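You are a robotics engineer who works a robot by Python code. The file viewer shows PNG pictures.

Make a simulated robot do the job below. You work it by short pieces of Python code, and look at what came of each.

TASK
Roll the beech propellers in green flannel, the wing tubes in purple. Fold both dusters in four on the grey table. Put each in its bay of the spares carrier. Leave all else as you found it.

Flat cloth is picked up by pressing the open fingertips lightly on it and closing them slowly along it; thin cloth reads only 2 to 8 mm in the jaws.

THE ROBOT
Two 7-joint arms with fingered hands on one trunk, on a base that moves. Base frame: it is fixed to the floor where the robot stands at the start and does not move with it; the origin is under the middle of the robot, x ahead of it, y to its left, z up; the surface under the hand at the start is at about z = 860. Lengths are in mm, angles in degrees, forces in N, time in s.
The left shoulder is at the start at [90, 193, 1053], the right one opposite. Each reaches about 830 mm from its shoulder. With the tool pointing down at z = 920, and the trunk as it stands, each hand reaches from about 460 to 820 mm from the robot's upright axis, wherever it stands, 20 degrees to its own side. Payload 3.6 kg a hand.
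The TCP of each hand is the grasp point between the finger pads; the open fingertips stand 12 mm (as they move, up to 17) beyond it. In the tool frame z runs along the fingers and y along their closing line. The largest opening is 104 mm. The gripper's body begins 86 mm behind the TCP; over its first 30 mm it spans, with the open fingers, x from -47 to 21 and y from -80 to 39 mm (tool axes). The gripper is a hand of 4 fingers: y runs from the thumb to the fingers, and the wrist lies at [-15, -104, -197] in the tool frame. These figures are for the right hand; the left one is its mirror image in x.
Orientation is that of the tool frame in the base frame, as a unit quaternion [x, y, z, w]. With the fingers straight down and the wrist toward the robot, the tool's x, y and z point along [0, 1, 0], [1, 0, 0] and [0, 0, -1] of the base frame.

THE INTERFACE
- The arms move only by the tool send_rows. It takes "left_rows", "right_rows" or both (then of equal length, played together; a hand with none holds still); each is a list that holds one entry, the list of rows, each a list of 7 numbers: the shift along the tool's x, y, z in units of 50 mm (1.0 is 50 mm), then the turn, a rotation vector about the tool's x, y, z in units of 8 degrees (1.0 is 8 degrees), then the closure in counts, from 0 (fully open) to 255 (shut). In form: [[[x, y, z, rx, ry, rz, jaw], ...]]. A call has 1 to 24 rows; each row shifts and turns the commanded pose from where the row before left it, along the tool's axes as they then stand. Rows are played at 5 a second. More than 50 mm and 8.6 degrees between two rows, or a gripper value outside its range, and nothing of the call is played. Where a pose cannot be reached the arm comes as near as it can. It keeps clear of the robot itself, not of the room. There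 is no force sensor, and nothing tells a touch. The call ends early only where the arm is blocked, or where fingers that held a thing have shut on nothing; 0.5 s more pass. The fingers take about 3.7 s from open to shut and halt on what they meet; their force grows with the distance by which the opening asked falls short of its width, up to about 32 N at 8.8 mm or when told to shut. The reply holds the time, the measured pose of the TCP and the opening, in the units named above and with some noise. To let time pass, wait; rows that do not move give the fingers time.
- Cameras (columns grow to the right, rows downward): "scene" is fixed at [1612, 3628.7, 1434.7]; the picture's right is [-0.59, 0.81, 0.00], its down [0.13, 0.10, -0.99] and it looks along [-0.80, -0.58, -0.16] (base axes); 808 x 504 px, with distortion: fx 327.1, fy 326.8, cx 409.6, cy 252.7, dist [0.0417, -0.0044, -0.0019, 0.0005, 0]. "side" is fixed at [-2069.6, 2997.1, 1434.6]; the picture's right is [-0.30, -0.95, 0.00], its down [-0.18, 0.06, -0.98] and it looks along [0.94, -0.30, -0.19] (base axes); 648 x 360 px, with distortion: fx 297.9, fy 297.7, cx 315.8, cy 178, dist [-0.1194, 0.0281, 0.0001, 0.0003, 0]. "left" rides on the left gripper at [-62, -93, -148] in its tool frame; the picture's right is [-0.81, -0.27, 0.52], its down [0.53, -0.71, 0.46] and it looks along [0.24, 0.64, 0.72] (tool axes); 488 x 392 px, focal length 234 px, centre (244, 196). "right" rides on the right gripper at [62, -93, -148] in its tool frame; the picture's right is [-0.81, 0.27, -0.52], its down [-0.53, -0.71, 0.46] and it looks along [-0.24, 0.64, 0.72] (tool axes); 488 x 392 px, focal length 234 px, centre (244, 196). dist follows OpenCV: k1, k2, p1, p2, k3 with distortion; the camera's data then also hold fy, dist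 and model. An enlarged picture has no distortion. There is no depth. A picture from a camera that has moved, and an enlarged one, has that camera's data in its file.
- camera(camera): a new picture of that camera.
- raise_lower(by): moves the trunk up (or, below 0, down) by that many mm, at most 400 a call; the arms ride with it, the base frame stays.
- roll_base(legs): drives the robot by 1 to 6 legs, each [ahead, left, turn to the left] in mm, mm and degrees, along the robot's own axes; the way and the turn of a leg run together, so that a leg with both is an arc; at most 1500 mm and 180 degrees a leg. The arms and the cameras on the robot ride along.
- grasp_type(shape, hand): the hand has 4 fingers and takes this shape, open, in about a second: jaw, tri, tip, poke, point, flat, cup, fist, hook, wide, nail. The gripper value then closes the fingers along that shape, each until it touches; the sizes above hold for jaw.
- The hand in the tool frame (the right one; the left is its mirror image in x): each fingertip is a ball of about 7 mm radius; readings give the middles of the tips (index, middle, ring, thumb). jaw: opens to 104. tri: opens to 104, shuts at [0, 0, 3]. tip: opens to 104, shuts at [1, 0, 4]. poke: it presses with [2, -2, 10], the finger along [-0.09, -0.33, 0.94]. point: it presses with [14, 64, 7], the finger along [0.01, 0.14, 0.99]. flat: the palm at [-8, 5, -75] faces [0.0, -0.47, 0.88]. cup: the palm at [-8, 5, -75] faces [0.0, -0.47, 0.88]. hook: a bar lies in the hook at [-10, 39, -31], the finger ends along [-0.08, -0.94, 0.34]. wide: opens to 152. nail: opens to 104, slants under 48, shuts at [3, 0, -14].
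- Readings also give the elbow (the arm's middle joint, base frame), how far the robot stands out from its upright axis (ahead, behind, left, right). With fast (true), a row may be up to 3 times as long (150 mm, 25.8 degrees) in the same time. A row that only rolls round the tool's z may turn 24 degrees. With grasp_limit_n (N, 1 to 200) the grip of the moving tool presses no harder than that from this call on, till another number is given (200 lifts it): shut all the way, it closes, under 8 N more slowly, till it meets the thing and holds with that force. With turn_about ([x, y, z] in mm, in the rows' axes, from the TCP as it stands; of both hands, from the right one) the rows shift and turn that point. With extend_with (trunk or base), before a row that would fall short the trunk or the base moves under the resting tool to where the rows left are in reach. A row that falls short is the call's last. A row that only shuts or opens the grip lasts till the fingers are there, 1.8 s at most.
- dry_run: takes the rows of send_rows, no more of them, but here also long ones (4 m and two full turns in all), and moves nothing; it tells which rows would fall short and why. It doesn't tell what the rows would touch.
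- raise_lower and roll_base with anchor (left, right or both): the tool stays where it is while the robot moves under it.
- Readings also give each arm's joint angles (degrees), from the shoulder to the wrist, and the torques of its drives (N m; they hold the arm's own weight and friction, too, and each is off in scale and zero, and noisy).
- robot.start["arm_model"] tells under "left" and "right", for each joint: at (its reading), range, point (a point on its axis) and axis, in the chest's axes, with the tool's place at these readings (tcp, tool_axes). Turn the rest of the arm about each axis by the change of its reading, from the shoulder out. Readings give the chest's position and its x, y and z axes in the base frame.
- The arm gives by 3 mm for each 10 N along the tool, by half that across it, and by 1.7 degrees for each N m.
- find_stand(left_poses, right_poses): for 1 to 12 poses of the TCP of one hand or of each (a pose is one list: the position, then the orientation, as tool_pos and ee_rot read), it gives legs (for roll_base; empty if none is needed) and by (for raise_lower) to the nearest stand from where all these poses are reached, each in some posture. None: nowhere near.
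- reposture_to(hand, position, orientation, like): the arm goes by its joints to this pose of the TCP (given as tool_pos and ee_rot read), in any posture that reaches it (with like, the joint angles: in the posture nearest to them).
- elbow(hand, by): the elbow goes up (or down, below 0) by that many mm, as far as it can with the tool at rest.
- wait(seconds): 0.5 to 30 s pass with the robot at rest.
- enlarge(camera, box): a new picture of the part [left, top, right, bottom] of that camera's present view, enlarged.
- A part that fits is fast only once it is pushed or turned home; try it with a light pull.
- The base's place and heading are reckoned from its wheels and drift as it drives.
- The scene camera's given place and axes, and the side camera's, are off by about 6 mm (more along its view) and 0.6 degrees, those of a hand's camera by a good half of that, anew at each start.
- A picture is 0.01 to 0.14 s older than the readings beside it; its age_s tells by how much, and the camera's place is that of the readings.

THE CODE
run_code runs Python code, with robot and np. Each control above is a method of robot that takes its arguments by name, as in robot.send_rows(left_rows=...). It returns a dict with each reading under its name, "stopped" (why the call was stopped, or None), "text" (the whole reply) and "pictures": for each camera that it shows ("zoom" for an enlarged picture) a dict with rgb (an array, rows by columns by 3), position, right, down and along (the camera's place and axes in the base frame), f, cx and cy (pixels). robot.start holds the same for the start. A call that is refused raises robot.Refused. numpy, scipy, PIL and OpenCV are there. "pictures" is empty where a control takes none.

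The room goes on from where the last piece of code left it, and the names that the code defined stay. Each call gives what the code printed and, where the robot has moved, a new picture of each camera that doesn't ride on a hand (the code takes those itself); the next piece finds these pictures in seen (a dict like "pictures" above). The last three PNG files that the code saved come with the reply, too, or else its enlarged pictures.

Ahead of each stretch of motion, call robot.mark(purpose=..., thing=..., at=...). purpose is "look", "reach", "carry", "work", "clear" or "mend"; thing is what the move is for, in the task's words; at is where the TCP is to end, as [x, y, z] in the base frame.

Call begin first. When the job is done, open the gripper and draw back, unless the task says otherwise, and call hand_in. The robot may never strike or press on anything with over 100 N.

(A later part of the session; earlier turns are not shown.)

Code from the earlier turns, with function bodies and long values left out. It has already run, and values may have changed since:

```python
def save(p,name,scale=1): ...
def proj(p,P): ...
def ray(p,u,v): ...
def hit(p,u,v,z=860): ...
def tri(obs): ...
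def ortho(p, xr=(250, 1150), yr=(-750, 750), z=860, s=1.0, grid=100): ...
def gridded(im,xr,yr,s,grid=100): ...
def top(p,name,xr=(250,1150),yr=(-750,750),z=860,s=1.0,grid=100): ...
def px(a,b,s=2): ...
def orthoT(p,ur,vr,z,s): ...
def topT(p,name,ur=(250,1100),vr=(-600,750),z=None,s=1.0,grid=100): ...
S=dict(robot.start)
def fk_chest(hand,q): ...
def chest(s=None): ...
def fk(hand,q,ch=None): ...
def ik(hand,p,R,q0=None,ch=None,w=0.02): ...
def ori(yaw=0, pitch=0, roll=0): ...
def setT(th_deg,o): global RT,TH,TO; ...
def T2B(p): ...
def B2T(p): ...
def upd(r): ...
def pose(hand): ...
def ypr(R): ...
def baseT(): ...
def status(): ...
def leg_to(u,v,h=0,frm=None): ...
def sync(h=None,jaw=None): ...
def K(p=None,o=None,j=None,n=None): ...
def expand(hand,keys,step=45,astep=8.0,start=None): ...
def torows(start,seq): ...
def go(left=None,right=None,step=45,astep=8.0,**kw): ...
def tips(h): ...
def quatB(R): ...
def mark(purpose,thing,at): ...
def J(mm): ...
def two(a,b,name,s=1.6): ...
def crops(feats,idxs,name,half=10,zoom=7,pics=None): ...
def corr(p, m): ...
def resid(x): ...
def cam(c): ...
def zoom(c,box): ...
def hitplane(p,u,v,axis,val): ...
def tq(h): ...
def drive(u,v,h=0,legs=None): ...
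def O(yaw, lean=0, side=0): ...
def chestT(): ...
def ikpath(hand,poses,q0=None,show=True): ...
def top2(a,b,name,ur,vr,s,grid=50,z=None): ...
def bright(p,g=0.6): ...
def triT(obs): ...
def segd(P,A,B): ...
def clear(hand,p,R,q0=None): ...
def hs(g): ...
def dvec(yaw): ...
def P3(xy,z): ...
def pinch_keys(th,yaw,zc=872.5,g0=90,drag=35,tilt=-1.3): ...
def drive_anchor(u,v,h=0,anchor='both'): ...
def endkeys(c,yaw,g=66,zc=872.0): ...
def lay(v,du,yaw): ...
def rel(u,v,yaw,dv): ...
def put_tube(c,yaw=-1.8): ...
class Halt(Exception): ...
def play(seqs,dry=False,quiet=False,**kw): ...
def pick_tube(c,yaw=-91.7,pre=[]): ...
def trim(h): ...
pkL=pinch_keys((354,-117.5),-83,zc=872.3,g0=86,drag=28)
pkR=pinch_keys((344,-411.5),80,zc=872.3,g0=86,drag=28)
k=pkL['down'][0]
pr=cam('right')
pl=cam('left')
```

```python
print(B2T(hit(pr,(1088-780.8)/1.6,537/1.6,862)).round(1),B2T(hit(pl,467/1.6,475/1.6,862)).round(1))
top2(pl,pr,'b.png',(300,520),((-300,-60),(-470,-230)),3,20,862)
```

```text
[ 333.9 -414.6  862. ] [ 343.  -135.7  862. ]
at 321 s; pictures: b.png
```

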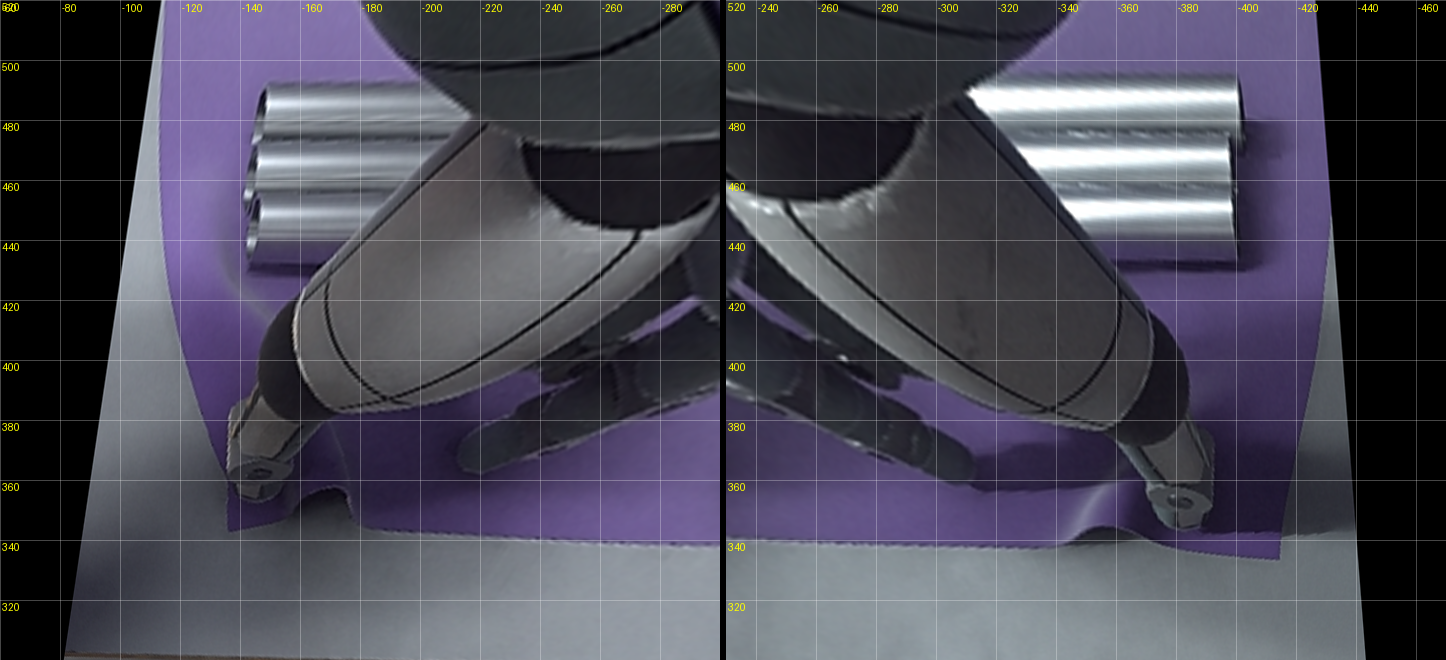

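```python
trim('right')
d=dvec(80); idx=np.array([360.9,-312.4])
ks=[K(P3(idx-hs(57)*d,875.5),(80,-1),n=1),K(P3(idx-hs(76)*d,875),(80,-1.5),J(76),n=4),K(P3(idx-hs(76)*d,872.0),(80,-2),n=2),K(P3(idx-hs(56)*d,871.7),(80,-2.2),J(56),n=6)]
r=go(right=ks); print(tips('right').round(1))
pr=cam('right'); topT(pr,'b.png',(300,520),(-470,-230),862,3,20)
```

```text
right [ 354.7 -347.9  872.8] [80.2 -1.7 -0.1] err [-0.  -0.8  1.1] 0.6 open 54.2 q [115, 59, -76, 128, 99, -60, -15]
[[ 360.1 -316.2  869.6]
 [ 362.6 -354.4  920.5]
 [ 377.6 -360.9  927.4]
 [ 348.3 -384.7  869.4]]
at 324 s; pictures: scene, side, b.png
```

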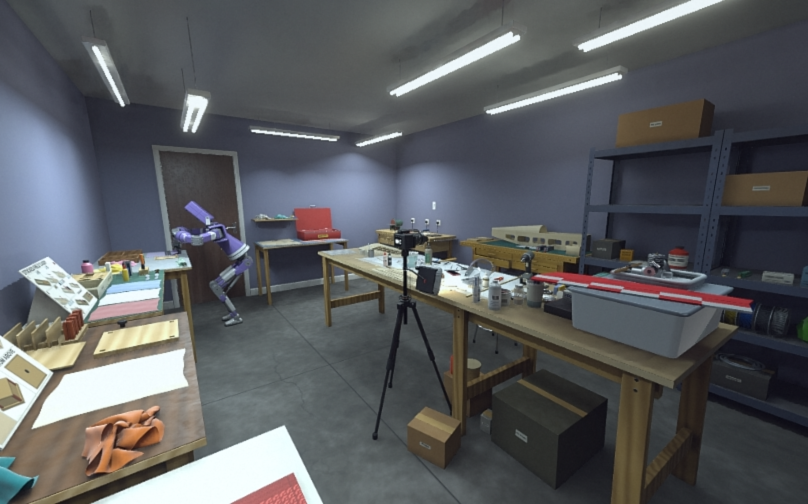

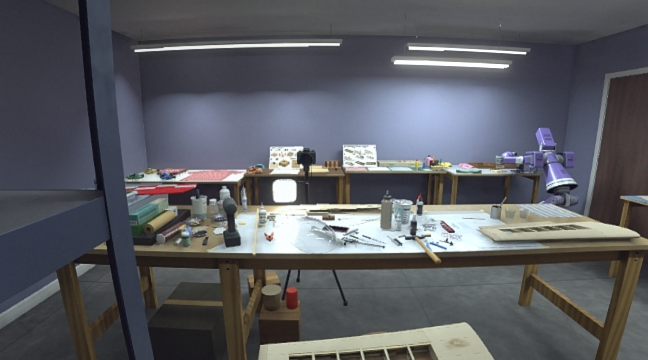

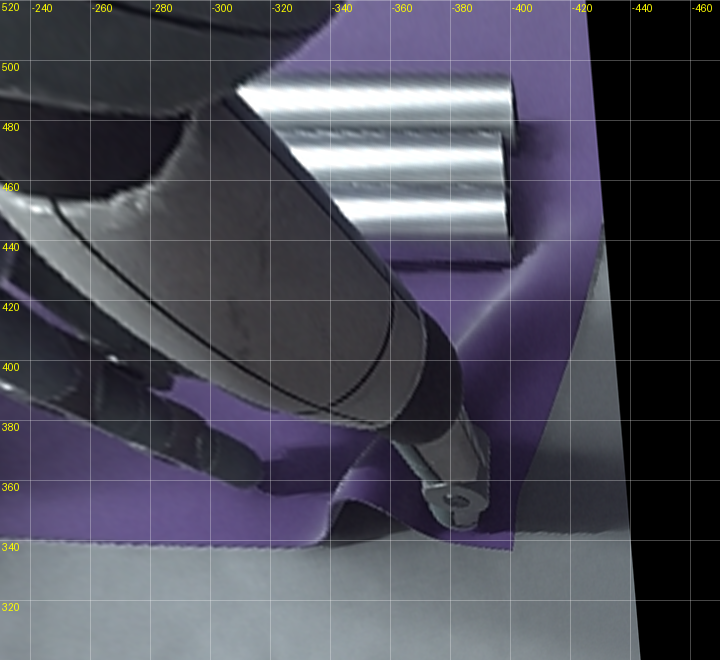

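```python
r=go(left=pkL['ph2'],right=pkR['ph2'],grasp_limit_n=10); print(tips('left').round(1),tips('right').round(1))
mark('work','purple flannel near edge over the wing tubes',(496,-378,877))
eL=pose('left')[0]; eR=pose('right')[0]
L=[K((eL[0]+4,eL[1],888),(-83,-2),n=2),K((385,eL[1],912),(-83,-1),n=2),K((420,eL[1],926),(-83,-1),n=2)]
R_=[K((eR[0]+4,eR[1],889),(80,-2),n=2),K((380,eR[1],916),(80,-1),n=2),K((420,eR[1],932),(80,-1),n=2)]
r=go(left=L,right=R_)
pr=cam('right'); pl=cam('left'); two(pl,pr,'a.png')
z2=zoom('scene',[155,235,200,265]); save(z2,'b.png',1.3)
```

```text
left [ 358.5 -155.5  873.1] [-83.4  -2.6   0. ] err [ 0.1 -1.9  0.5] 0.5 open 7.2 q [112, 64, -73, 126, 104, -61, -25]
right [ 350.8 -375.   872.6] [80.3 -2.9 -0.1] err [0.5 0.8 0. ] 0.4 open 7.8 q [113, 65, -74, 128, 103, -59, -22]
[[ 358.6 -163.9  869.8]
 [ 365.7 -150.6  932. ]
 [ 382.6 -145.5  938. ]
 [ 357.3 -148.6  872.5]] [[ 351.8 -367.2  869. ]
 [ 357.1 -382.6  931.7]
 [ 374.5 -387.7  938. ]
 [ 349.8 -381.1  871. ]]
left [ 420.3 -157.4  925.5] [-83.4  -0.8  -0.2] err [ 0.3 -1.9 -0.5] 0.5 open 6.7 q [120, 54, -71, 110, 110, -71, -28]
right [ 420.3 -374.4  931.7] [80.2 -1.2 -0.1] err [ 0.3  0.5 -0.3] 0.3 open 7.0 q [120, 54, -70, 110, 109, -71, -26]
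at 330 s; pictures: scene, side, a.png, b.png
```

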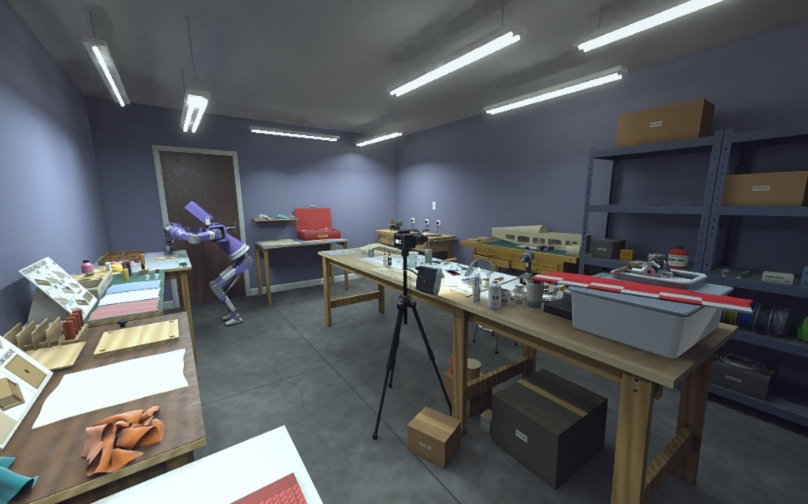

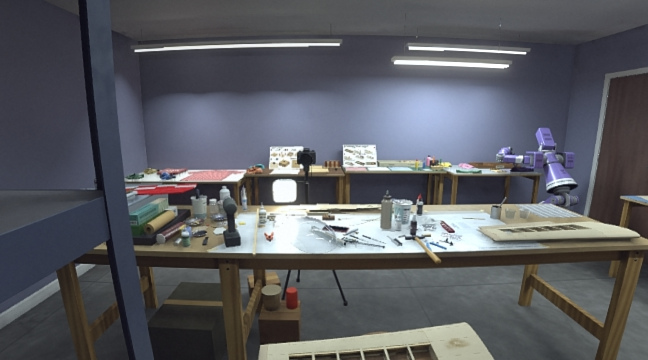

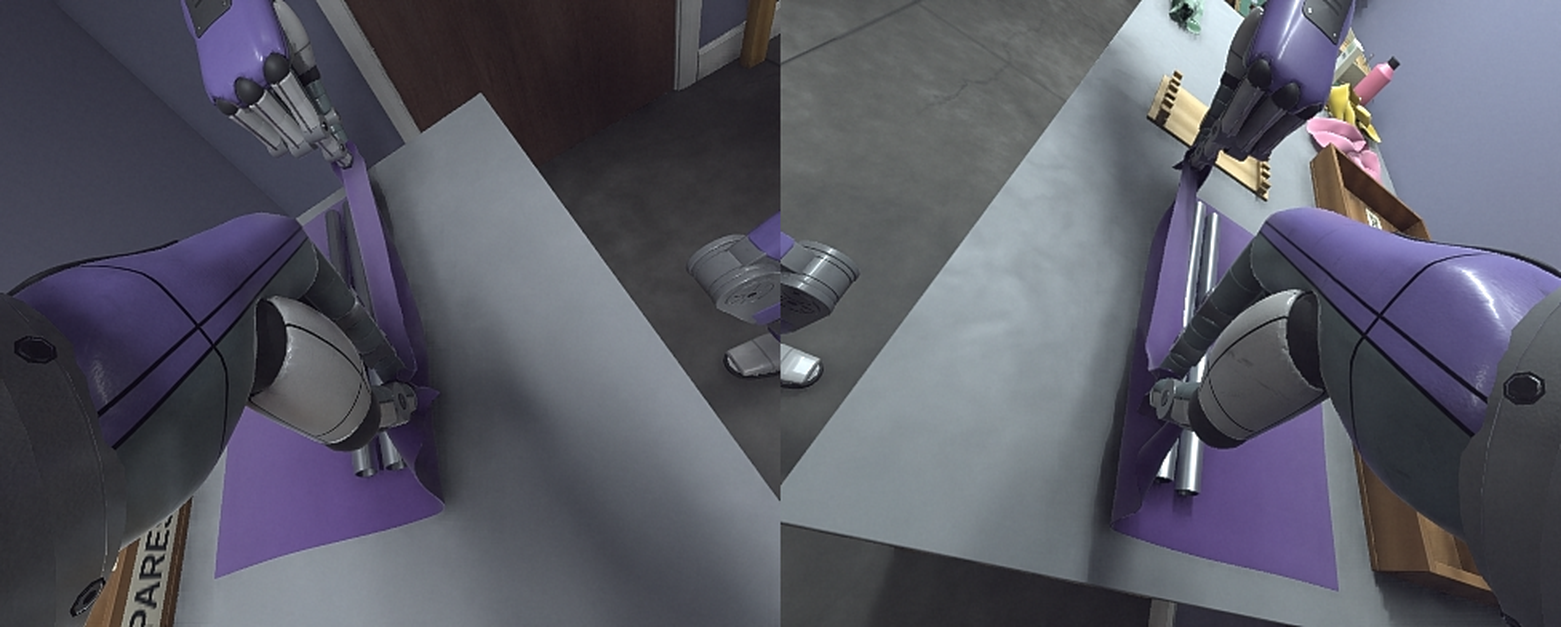

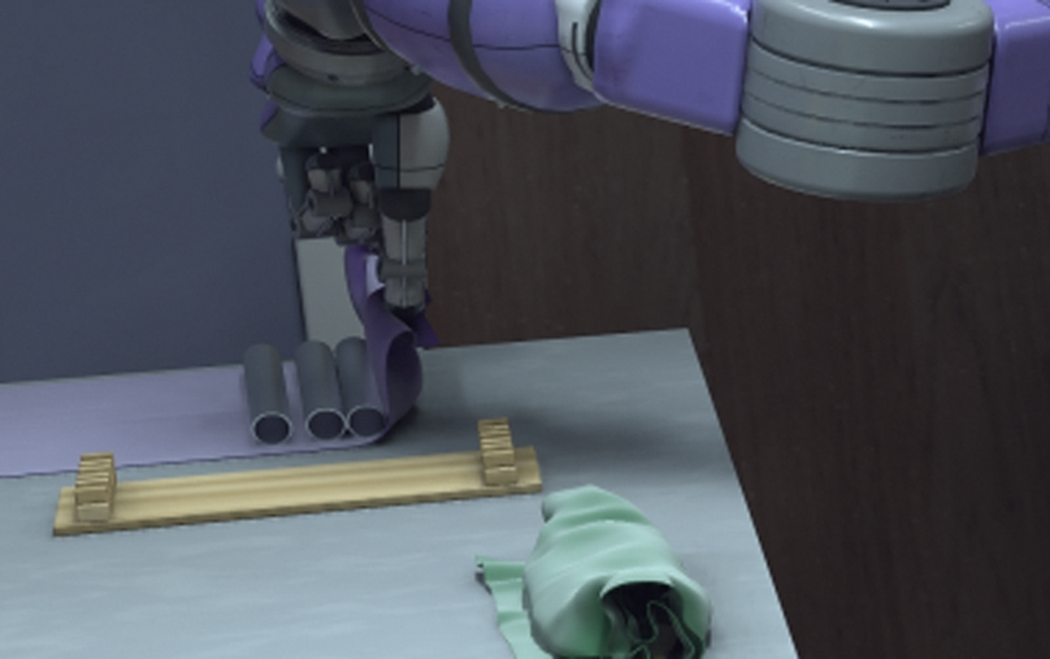

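```python
print('L ends',[B2T(hit(pl,a/1.6,b/1.6,870.2)).round(1) for a,b in [(366,473),(395,466)]], 'far corner',B2T(hit(pl,215/1.6,578/1.6,862)).round(1))
print('R ends',[B2T(hit(pr,(a-780.8)/1.6,b/1.6,870.2)).round(1) for a,b in [(1187,492),(1165,480)]], 'far corner',B2T(hit(pr,(1338-780.8)/1.6,590/1.6,862)).round(1))
top2(pl,pr,'b.png',(380,640),((-300,-60),(-470,-230)),3,20,870)
```

```text
L ends [array([ 478.4, -143.6,  870.2]), array([ 457.7, -141.2,  870.2])] far corner [ 619.1 -116.9  862. ]
R ends [array([ 474. , -403.1,  870.2]), array([ 457.8, -400. ,  870.2])] far corner [ 610.2 -435.6  862. ]
at 330 s; pictures: b.png
```

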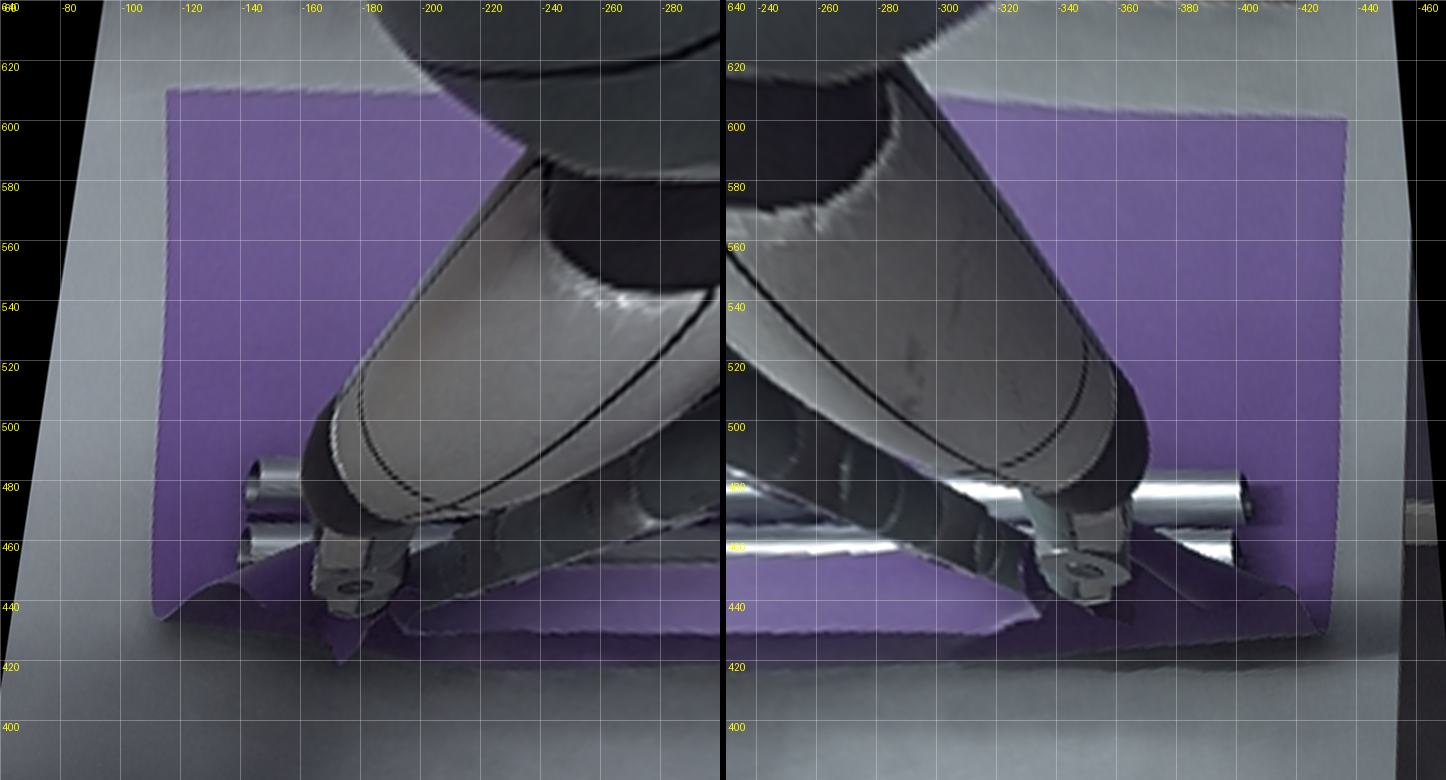

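```python
trim('left')
vl=-157; vr=-375
L=[K((455,vl,925),(-83,-1),n=2),K((484,vl,908),(-83,-1),n=2),K((497,vl,890),(-83,-1),n=2),K((498,vl,877),(-83,-1),n=2)]
R_=[K((458,vr,931),(80,-1),n=2),K((488,vr,912),(80,-1),n=2),K((501,vr,892),(80,-1),n=2),K((501,vr,877),(80,-1),n=2)]
r=go(left=L,right=R_)
pr=cam('right'); pl=cam('left'); two(pl,pr,'a.png')
z2=zoom('scene',[155,240,195,265]); save(z2,'b.png',1.3)
top2(pl,pr,'c.png',(380,640),((-300,-60),(-470,-230)),3,20,870)
```

```text
left [ 498.9 -156.9  878.9] [-83.4  -0.9  -0. ] err [0.9 0.1 1.9] 0.4 open 6.7 q [115, 45, -72, 90, 107, -72, -41]
right [ 501.5 -374.   876.7] [80.2 -1.1 -0.2] err [ 0.5  1.  -0.3] 0.3 open 7.0 q [115, 44, -72, 90, 106, -70, -39]
at 332 s; pictures: scene, side, a.png, b.png, c.png
```

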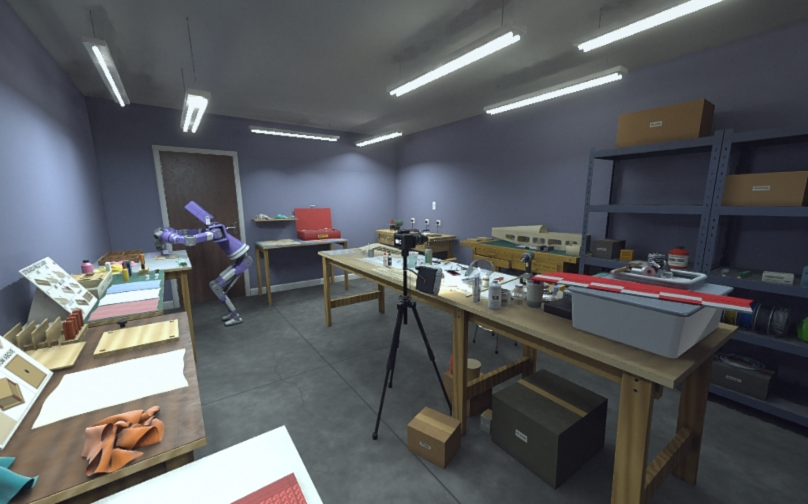

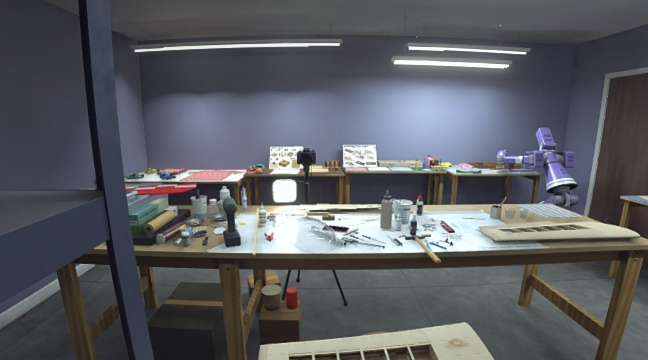

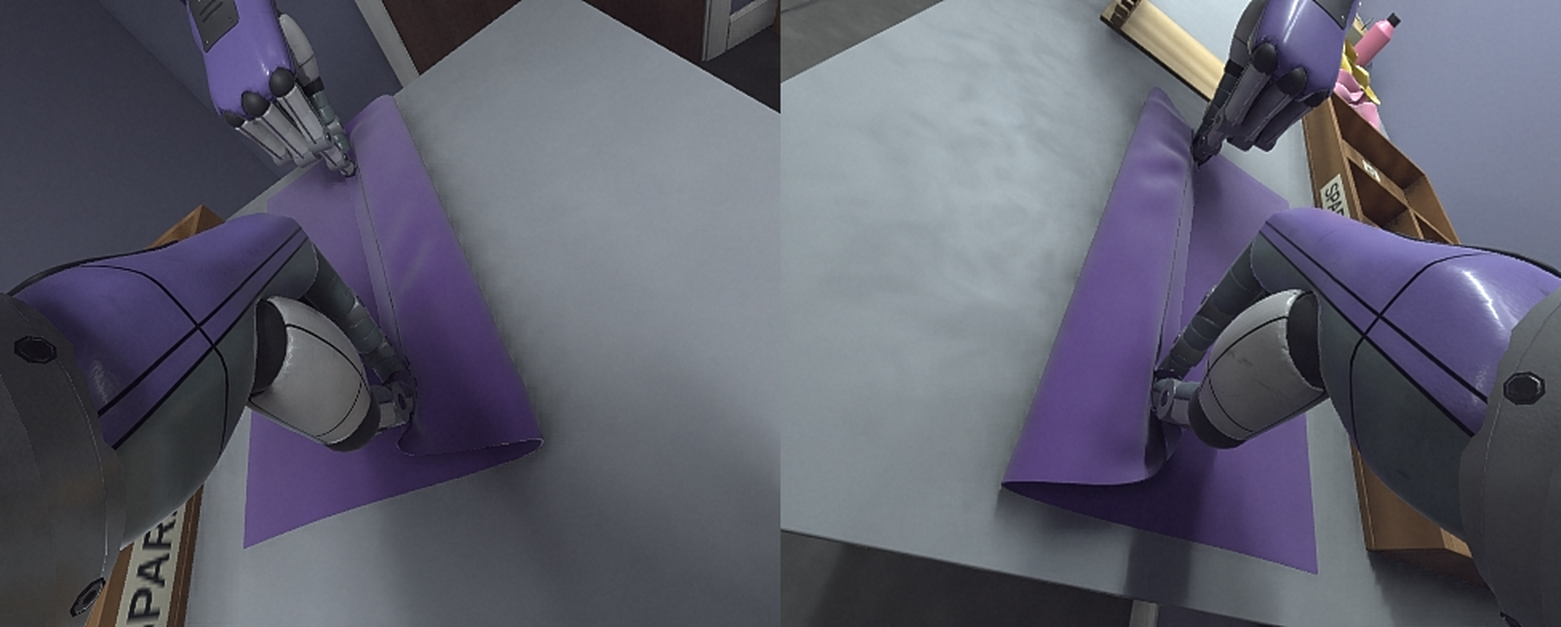

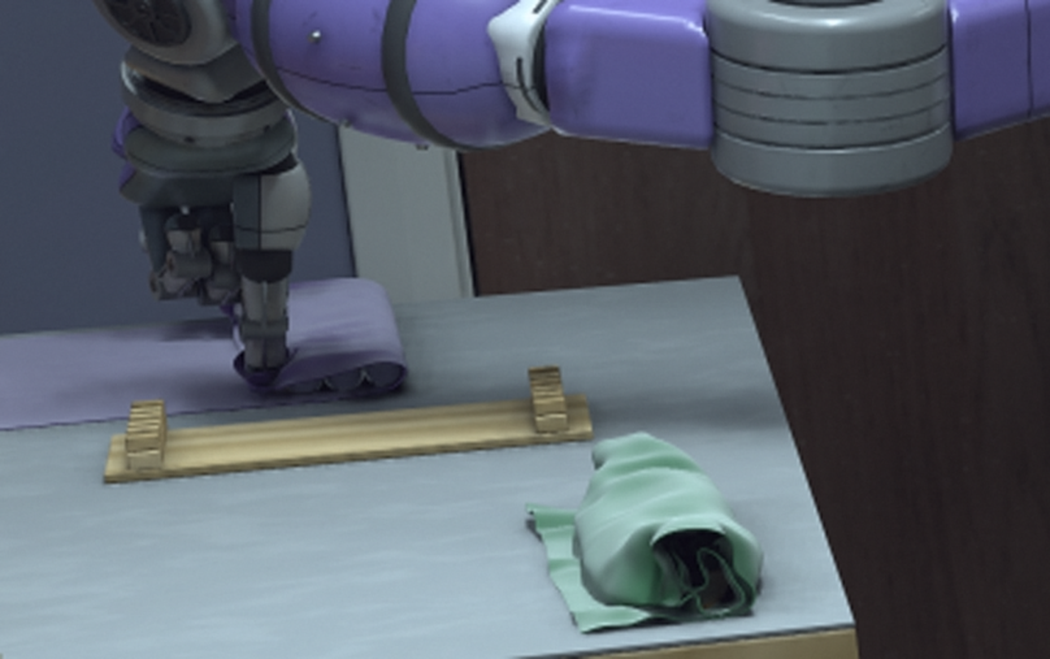

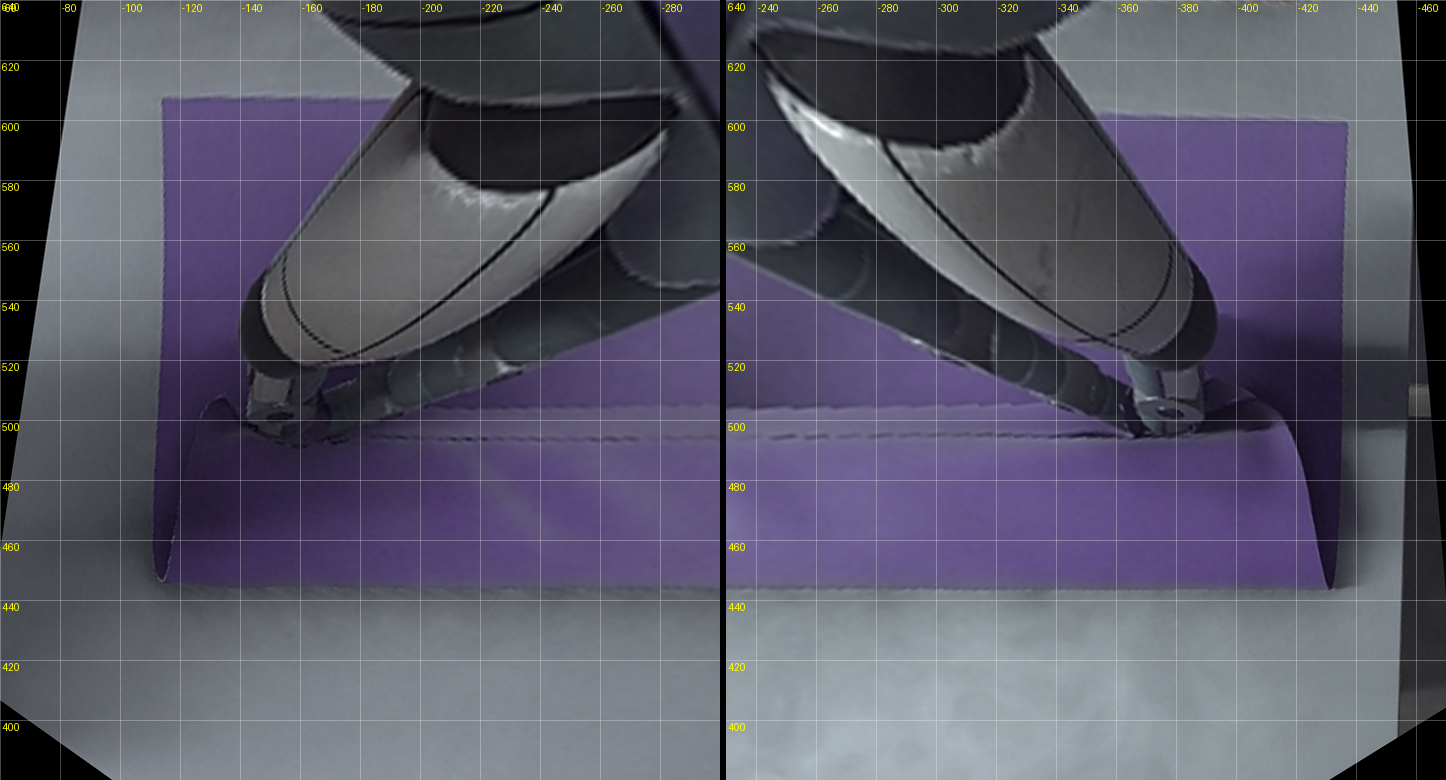

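```python
pkL=pinch_keys((606,-130),-89,zc=872.3,g0=84,drag=27,tilt=-1.6)
pkR=pinch_keys((597,-423),87,zc=871.9,g0=84,drag=27,tilt=-1.9)
mark('reach','purple flannel far corners',P3(pkR['end'],873))
L=[K((500,-155,878),j=J(24),n=2),K((506,-156,905),j=J(40),n=2),K((590,-178,905),(-89,-1.6),J(80),n=6),K(pkL['pre']['p'],pkL['pre']['R'],pkL['pre']['j'],n=2)]
R_=[K((503,-377,877),j=J(24),n=2),K((508,-376,905),j=J(40),n=2),K((585,-374,905),(87,-1.9),J(80),n=6),K(pkR['pre']['p'],pkR['pre']['R'],pkR['pre']['j'],n=2)]
r=go(left=L+pkL['down']+pkL['ph1'],right=R_+pkR['down']+pkR['ph1'],dry=True)
if 'every row is in reach' in r['text']:
    r=go(left=L,right=R_); print(tips('left').round(1),tips('right').round(1))
    pr=cam('right'); pl=cam('left'); two(pl,pr,'a.png')
    top2(pl,pr,'c.png',(420,680),((-300,-60),(-470,-230)),3,20,862)
```

```text
every row is in reach
left fingertips at the last pose, as now bent (base frame): [[518.0, -374.0, 869.0], [530.0, -365.0, 931.0], [546.0, -368.0, 937.0], [524.0, -360.0, 871.0]]
right fingertips at the last pose, as now bent (base frame): [[467.0, -516.0, 868.0], [471.0, -531.0, 931.0], [486.0, -539.0, 938.0], [463.0, -529.0, 871.0]]
left [ 606.4 -179.3  883.8] [-89.3  -1.2  -0.2] err [-0.5  0.  -0.5] 0.5 open 84.7 q [121, 18, -70, 40, 109, -85, -68]
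right [ 600.5 -373.1  883.4] [87.2 -2.  -0.2] err [ 0.9  0.7 -0.5] 0.3 open 84.4 q [120, 22, -70, 44, 110, -84, -67]
[[ 607.  -228.1  881.5]
 [ 614.9 -174.6  930.6]
 [ 632.  -170.8  939. ]
 [ 606.8 -128.9  879.2]] [[ 603.1 -324.3  881.1]
 [ 609.5 -379.8  930.1]
 [ 624.8 -383.6  939. ]
 [ 599.  -422.6  879.2]]
at 334 s; pictures: scene, side, a.png, c.png
```

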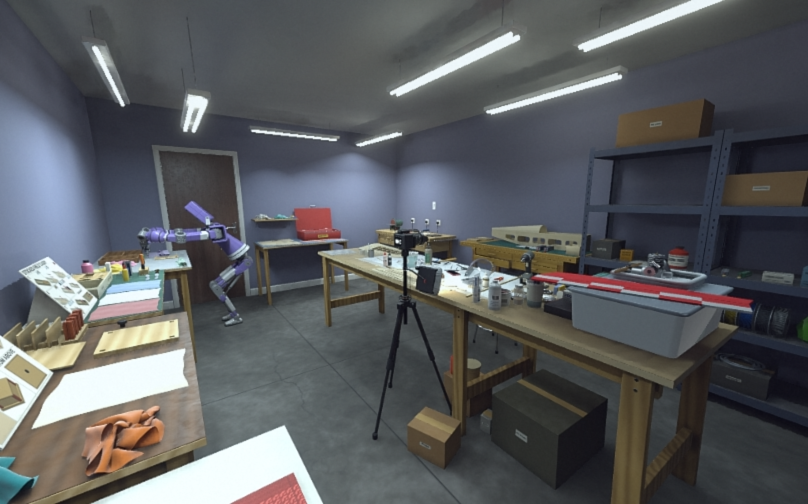

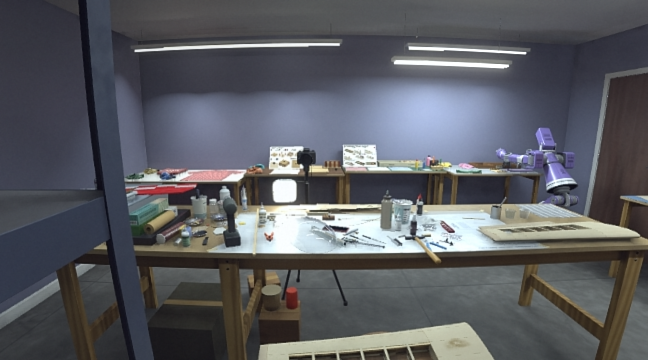

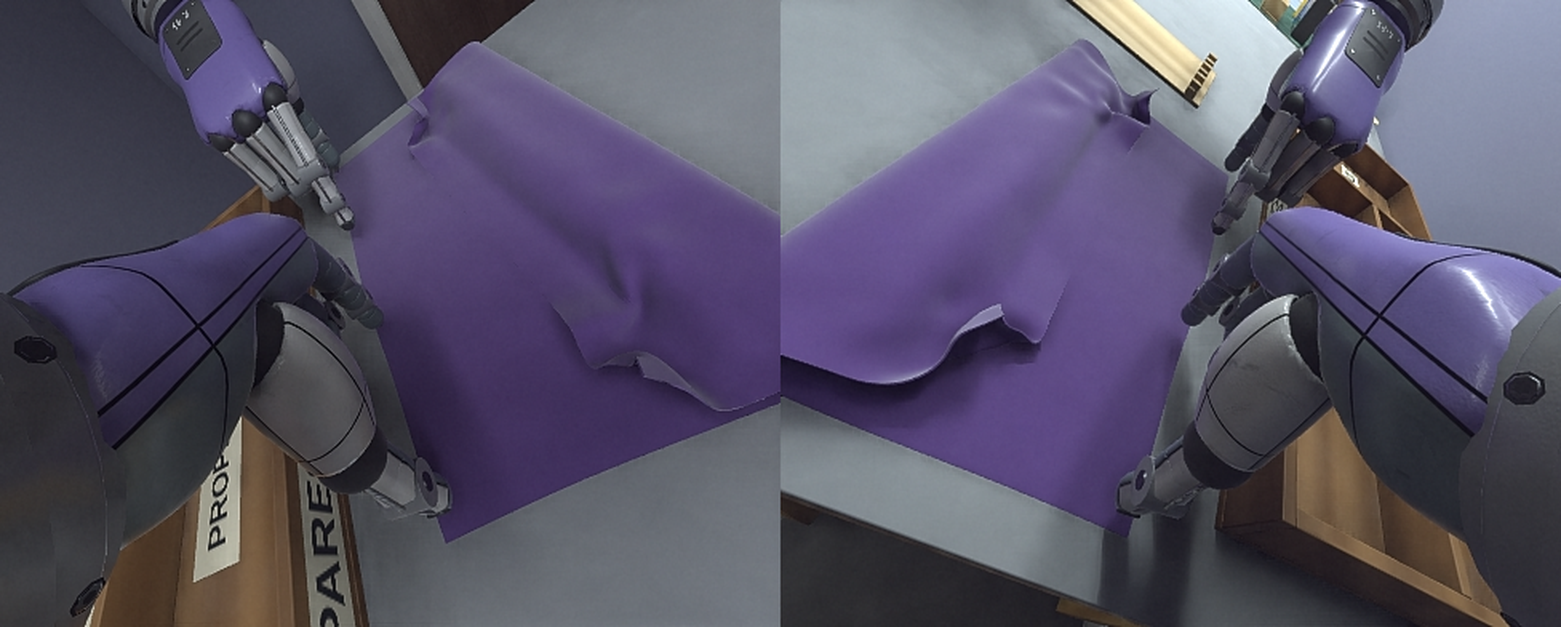

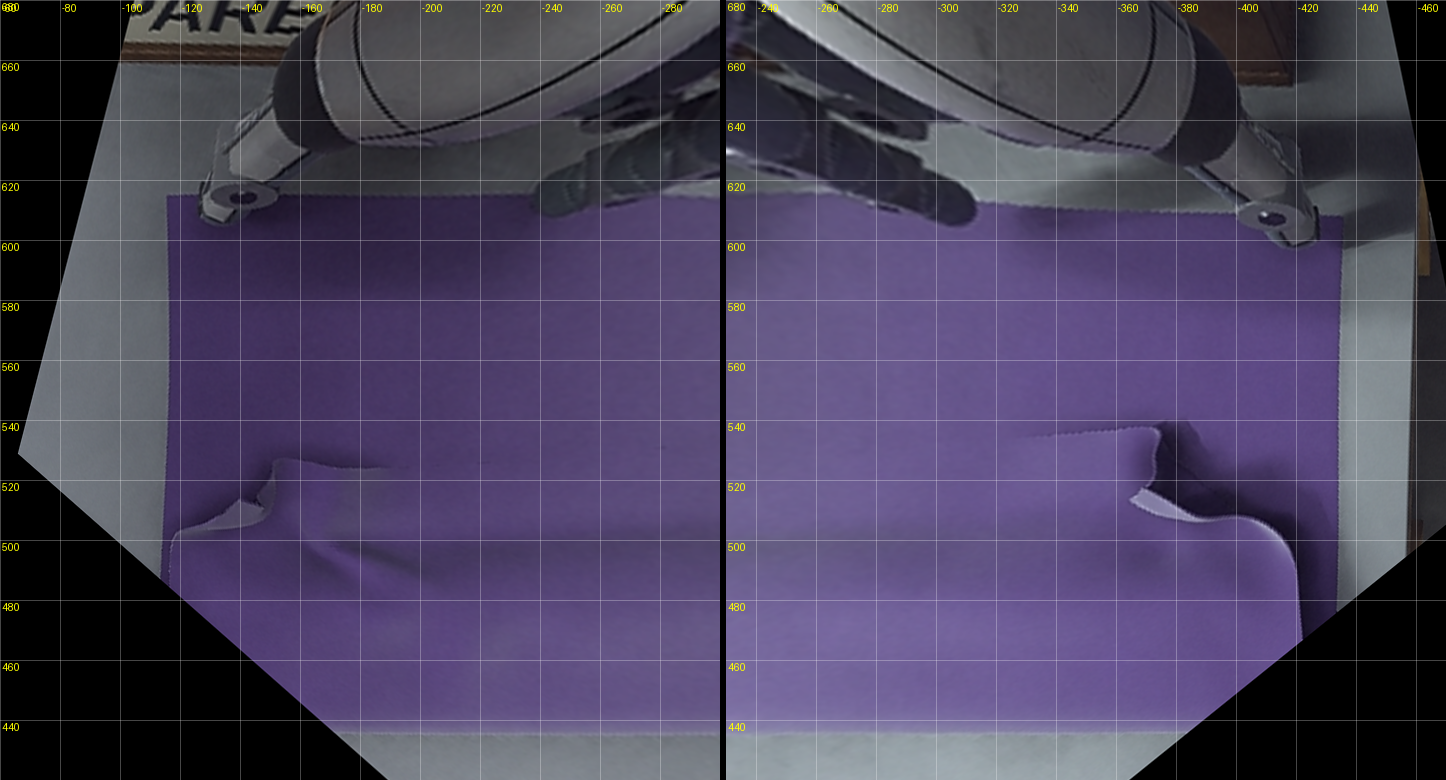

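```python
trim('left'); trim('right')
pkL=pinch_keys((602,-129),-89,zc=872.2,g0=84,drag=27,tilt=-1.7)
pkR=pinch_keys((595,-422),87,zc=871.9,g0=84,drag=27,tilt=-1.9)
r=go(left=pkL['down']+pkL['ph1'],right=pkR['down']+pkR['ph1']); print(tips('left').round(1),tips('right').round(1))
pr=cam('right'); pl=cam('left')
top2(pl,pr,'c.png',(480,680),((-300,-60),(-470,-230)),3,20,862)
```

```text
left [ 603.5 -191.9  873.2] [-89.3  -1.2  -0.1] err [ 0.4 -0.1  0.8] 0.6 open 59.4 q [121, 19, -74, 42, 111, -82, -67]
right [ 597.7 -359.3  873.2] [87.1 -1.9 -0.2] err [-0.6 -0.   1.1] 0.3 open 56.0 q [120, 23, -73, 47, 111, -81, -66]
[[ 603.9 -227.2  869.9]
 [ 613.1 -188.1  921.6]
 [ 629.1 -184.1  928.5]
 [ 602.9 -155.2  869.7]] [[ 600.5 -324.1  870.1]
 [ 606.7 -365.9  920. ]
 [ 622.4 -369.5  927.9]
 [ 596.3 -395.7  869.4]]
at 337 s; pictures: scene, side, c.png
```

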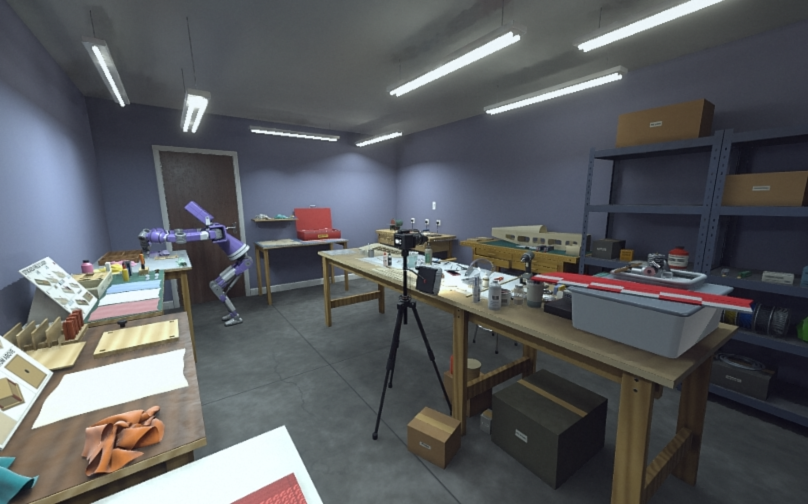

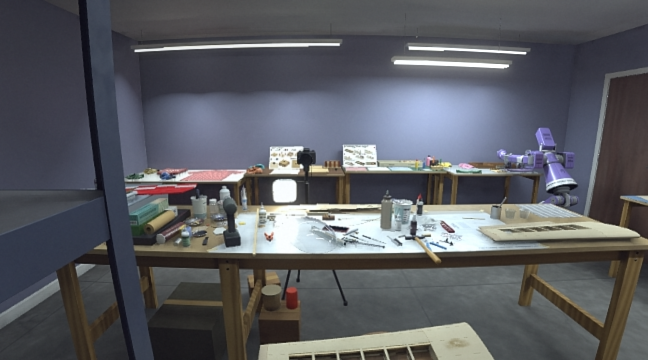

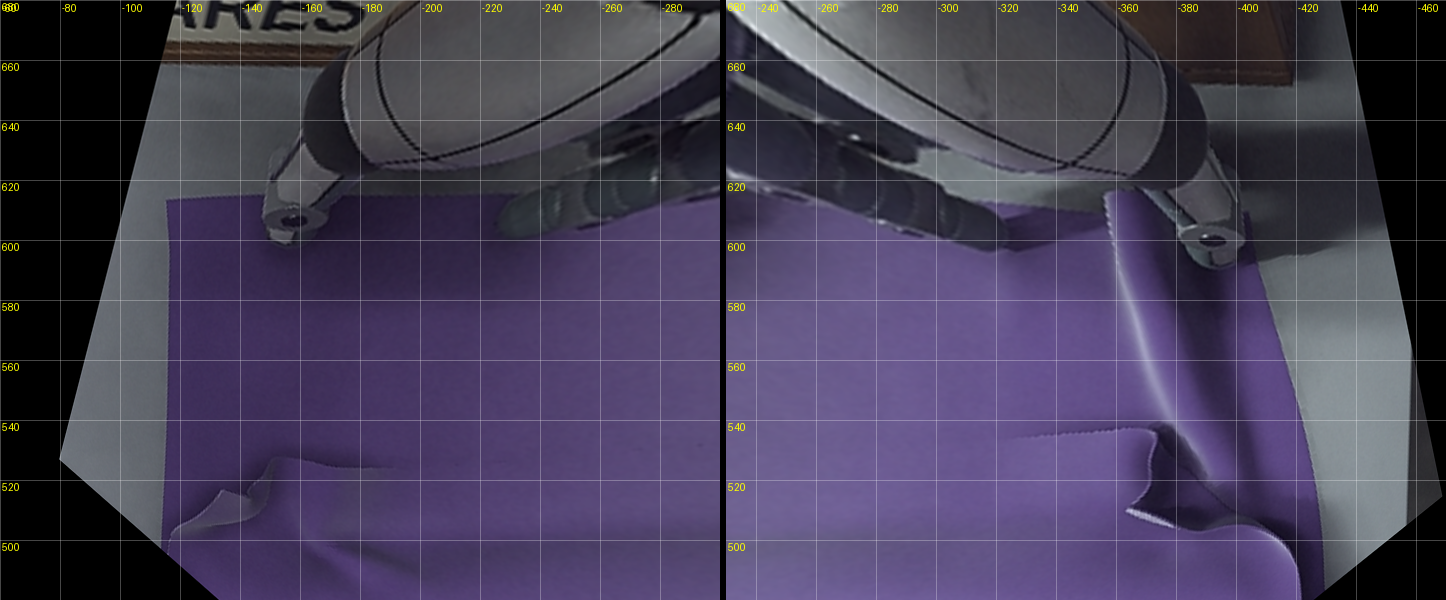

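```python
mark('mend','purple flannel far left corner',(602,-163,873))
d=dvec(-89); idx=np.array([603.3,-227.2])
ks=[K(P3(idx-hs(58)*d,875.5),(-89,-1.7),n=1),K(P3(idx-hs(84)*d,875.5),(-89,-2.2),J(84),n=5),K(P3(idx-hs(84)*d,872.0),(-89,-2.8),n=2)]
r=go(left=ks); print(tips('left').round(1))
r=go(left=[K(P3(idx-hs(57)*d,871.5),(-89,-3),J(57),n=8)]); print(tips('left').round(1))
pl=cam('left'); topT(pl,'b.png',(480,680),(-300,-60),862,3,20)
```

```text
left [ 603.  -178.   873.3] [-89.2  -2.6   0.2] err [ 0.6 -0.1  1.3] 0.3 open 85.0 q [120, 21, -72, 43, 112, -82, -68]
[[ 603.3 -227.1  871.7]
 [ 612.  -171.2  920.7]
 [ 628.  -167.7  927.7]
 [ 602.6 -128.7  868.1]]
left [ 602.9 -191.7  872.6] [-89.3  -2.5   0. ] err [ 0.3 -0.3  1.1] 0.5 open 36.2 q [120, 20, -72, 43, 111, -81, -67]
[[ 601.7 -212.4  870.4]
 [ 612.  -185.2  924.4]
 [ 628.2 -182.3  933.6]
 [ 601.8 -170.5  870. ]]
at 341 s; pictures: scene, side, b.png
```

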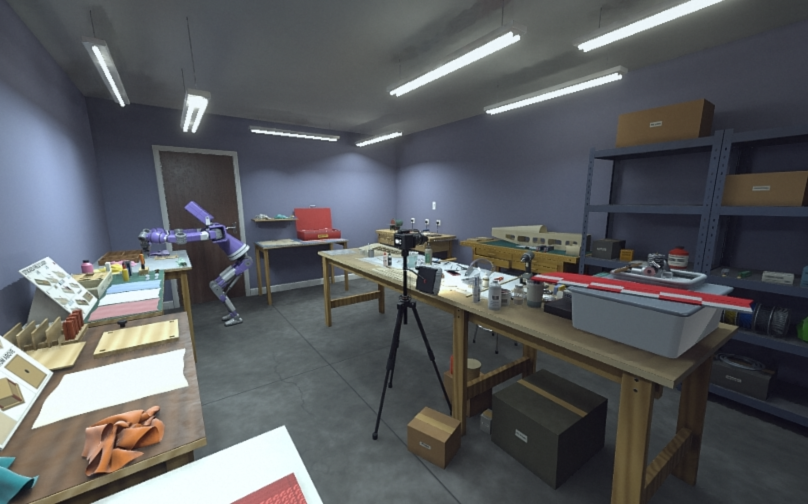

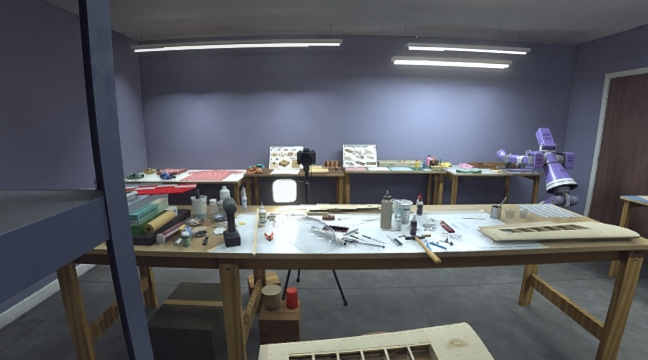

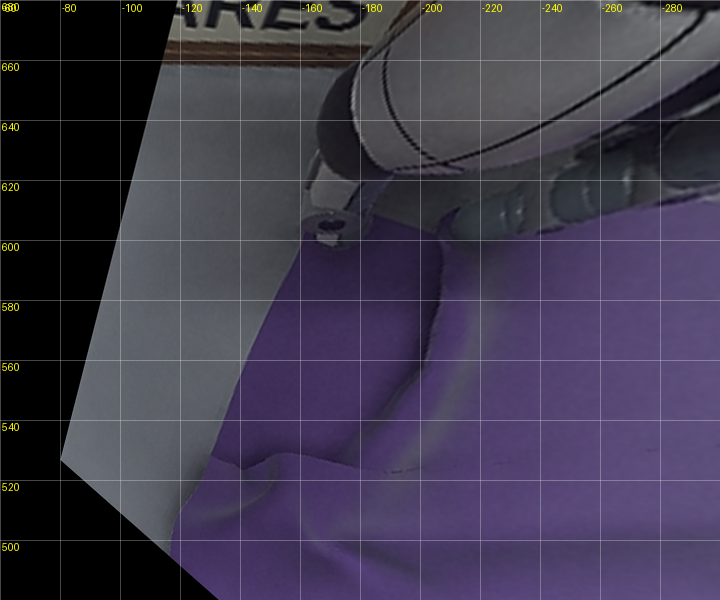

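```python
z1=zoom('left',[190,160,340,310]); save(z1,'a.png',1.8)
z2=zoom('right',[220,90,320,190]); save(z2,'b.png',1.8)
```

```text
at 341 s; pictures: a.png, b.png
```

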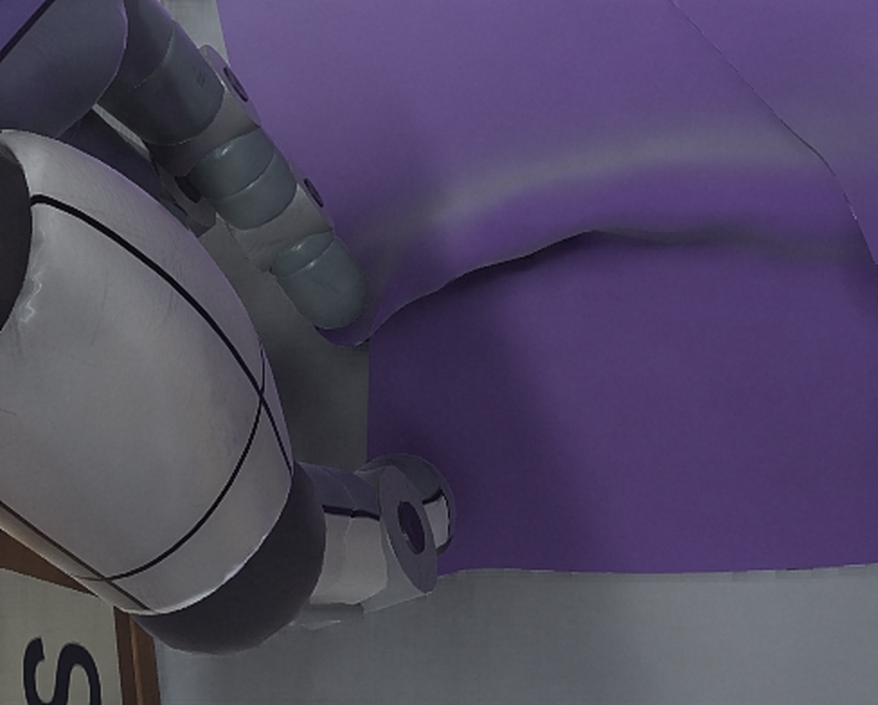

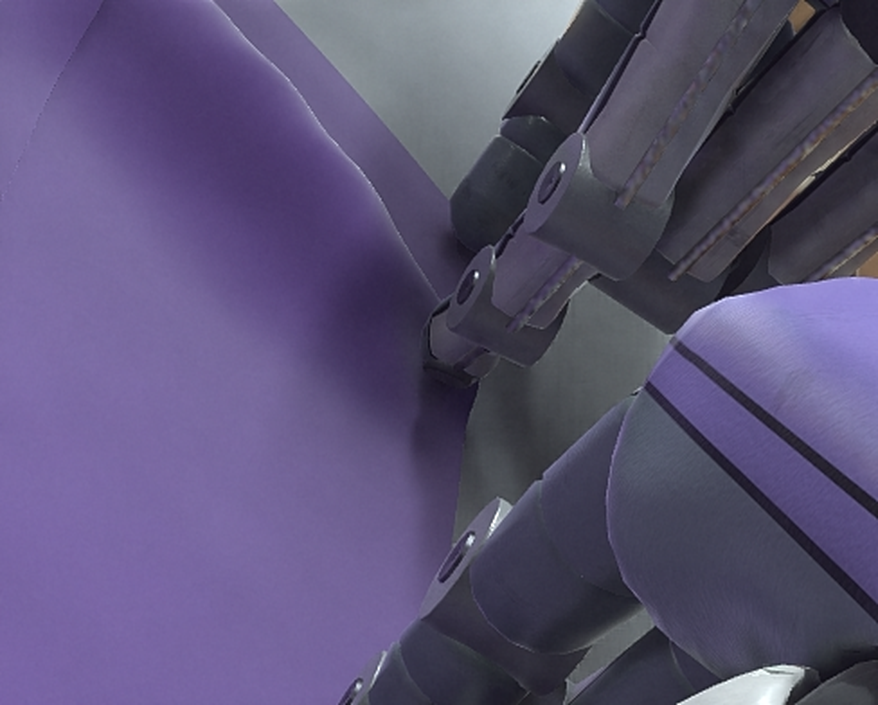

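```python
ks=[K((602.6,-191.5,872.8),(-89,-7),n=2),K((602.3,-193,874.8),(-89,-5.5),J(70),n=6),K((602,-193,872.6),(-89,-1.8),n=2)]
r=go(left=ks); print(tips('left').round(1))
pl=cam('left'); topT(pl,'b.png',(480,680),(-300,-60),862,3,20)
z1=zoom('left',[190,160,340,320]); save(z1,'a.png',1.8)
```

```text
left [ 602.2 -193.3  873.4] [-89.2  -1.6  -0.1] err [ 0.2 -0.3  0.8] 0.3 open 69.6 q [120, 19, -72, 44, 110, -82, -66]
[[ 602.8 -235.6  870.3]
 [ 611.5 -187.1  920.6]
 [ 626.7 -183.8  929. ]
 [ 602.1 -149.4  869.2]]
at 344 s; pictures: scene, side, b.png, a.png
```

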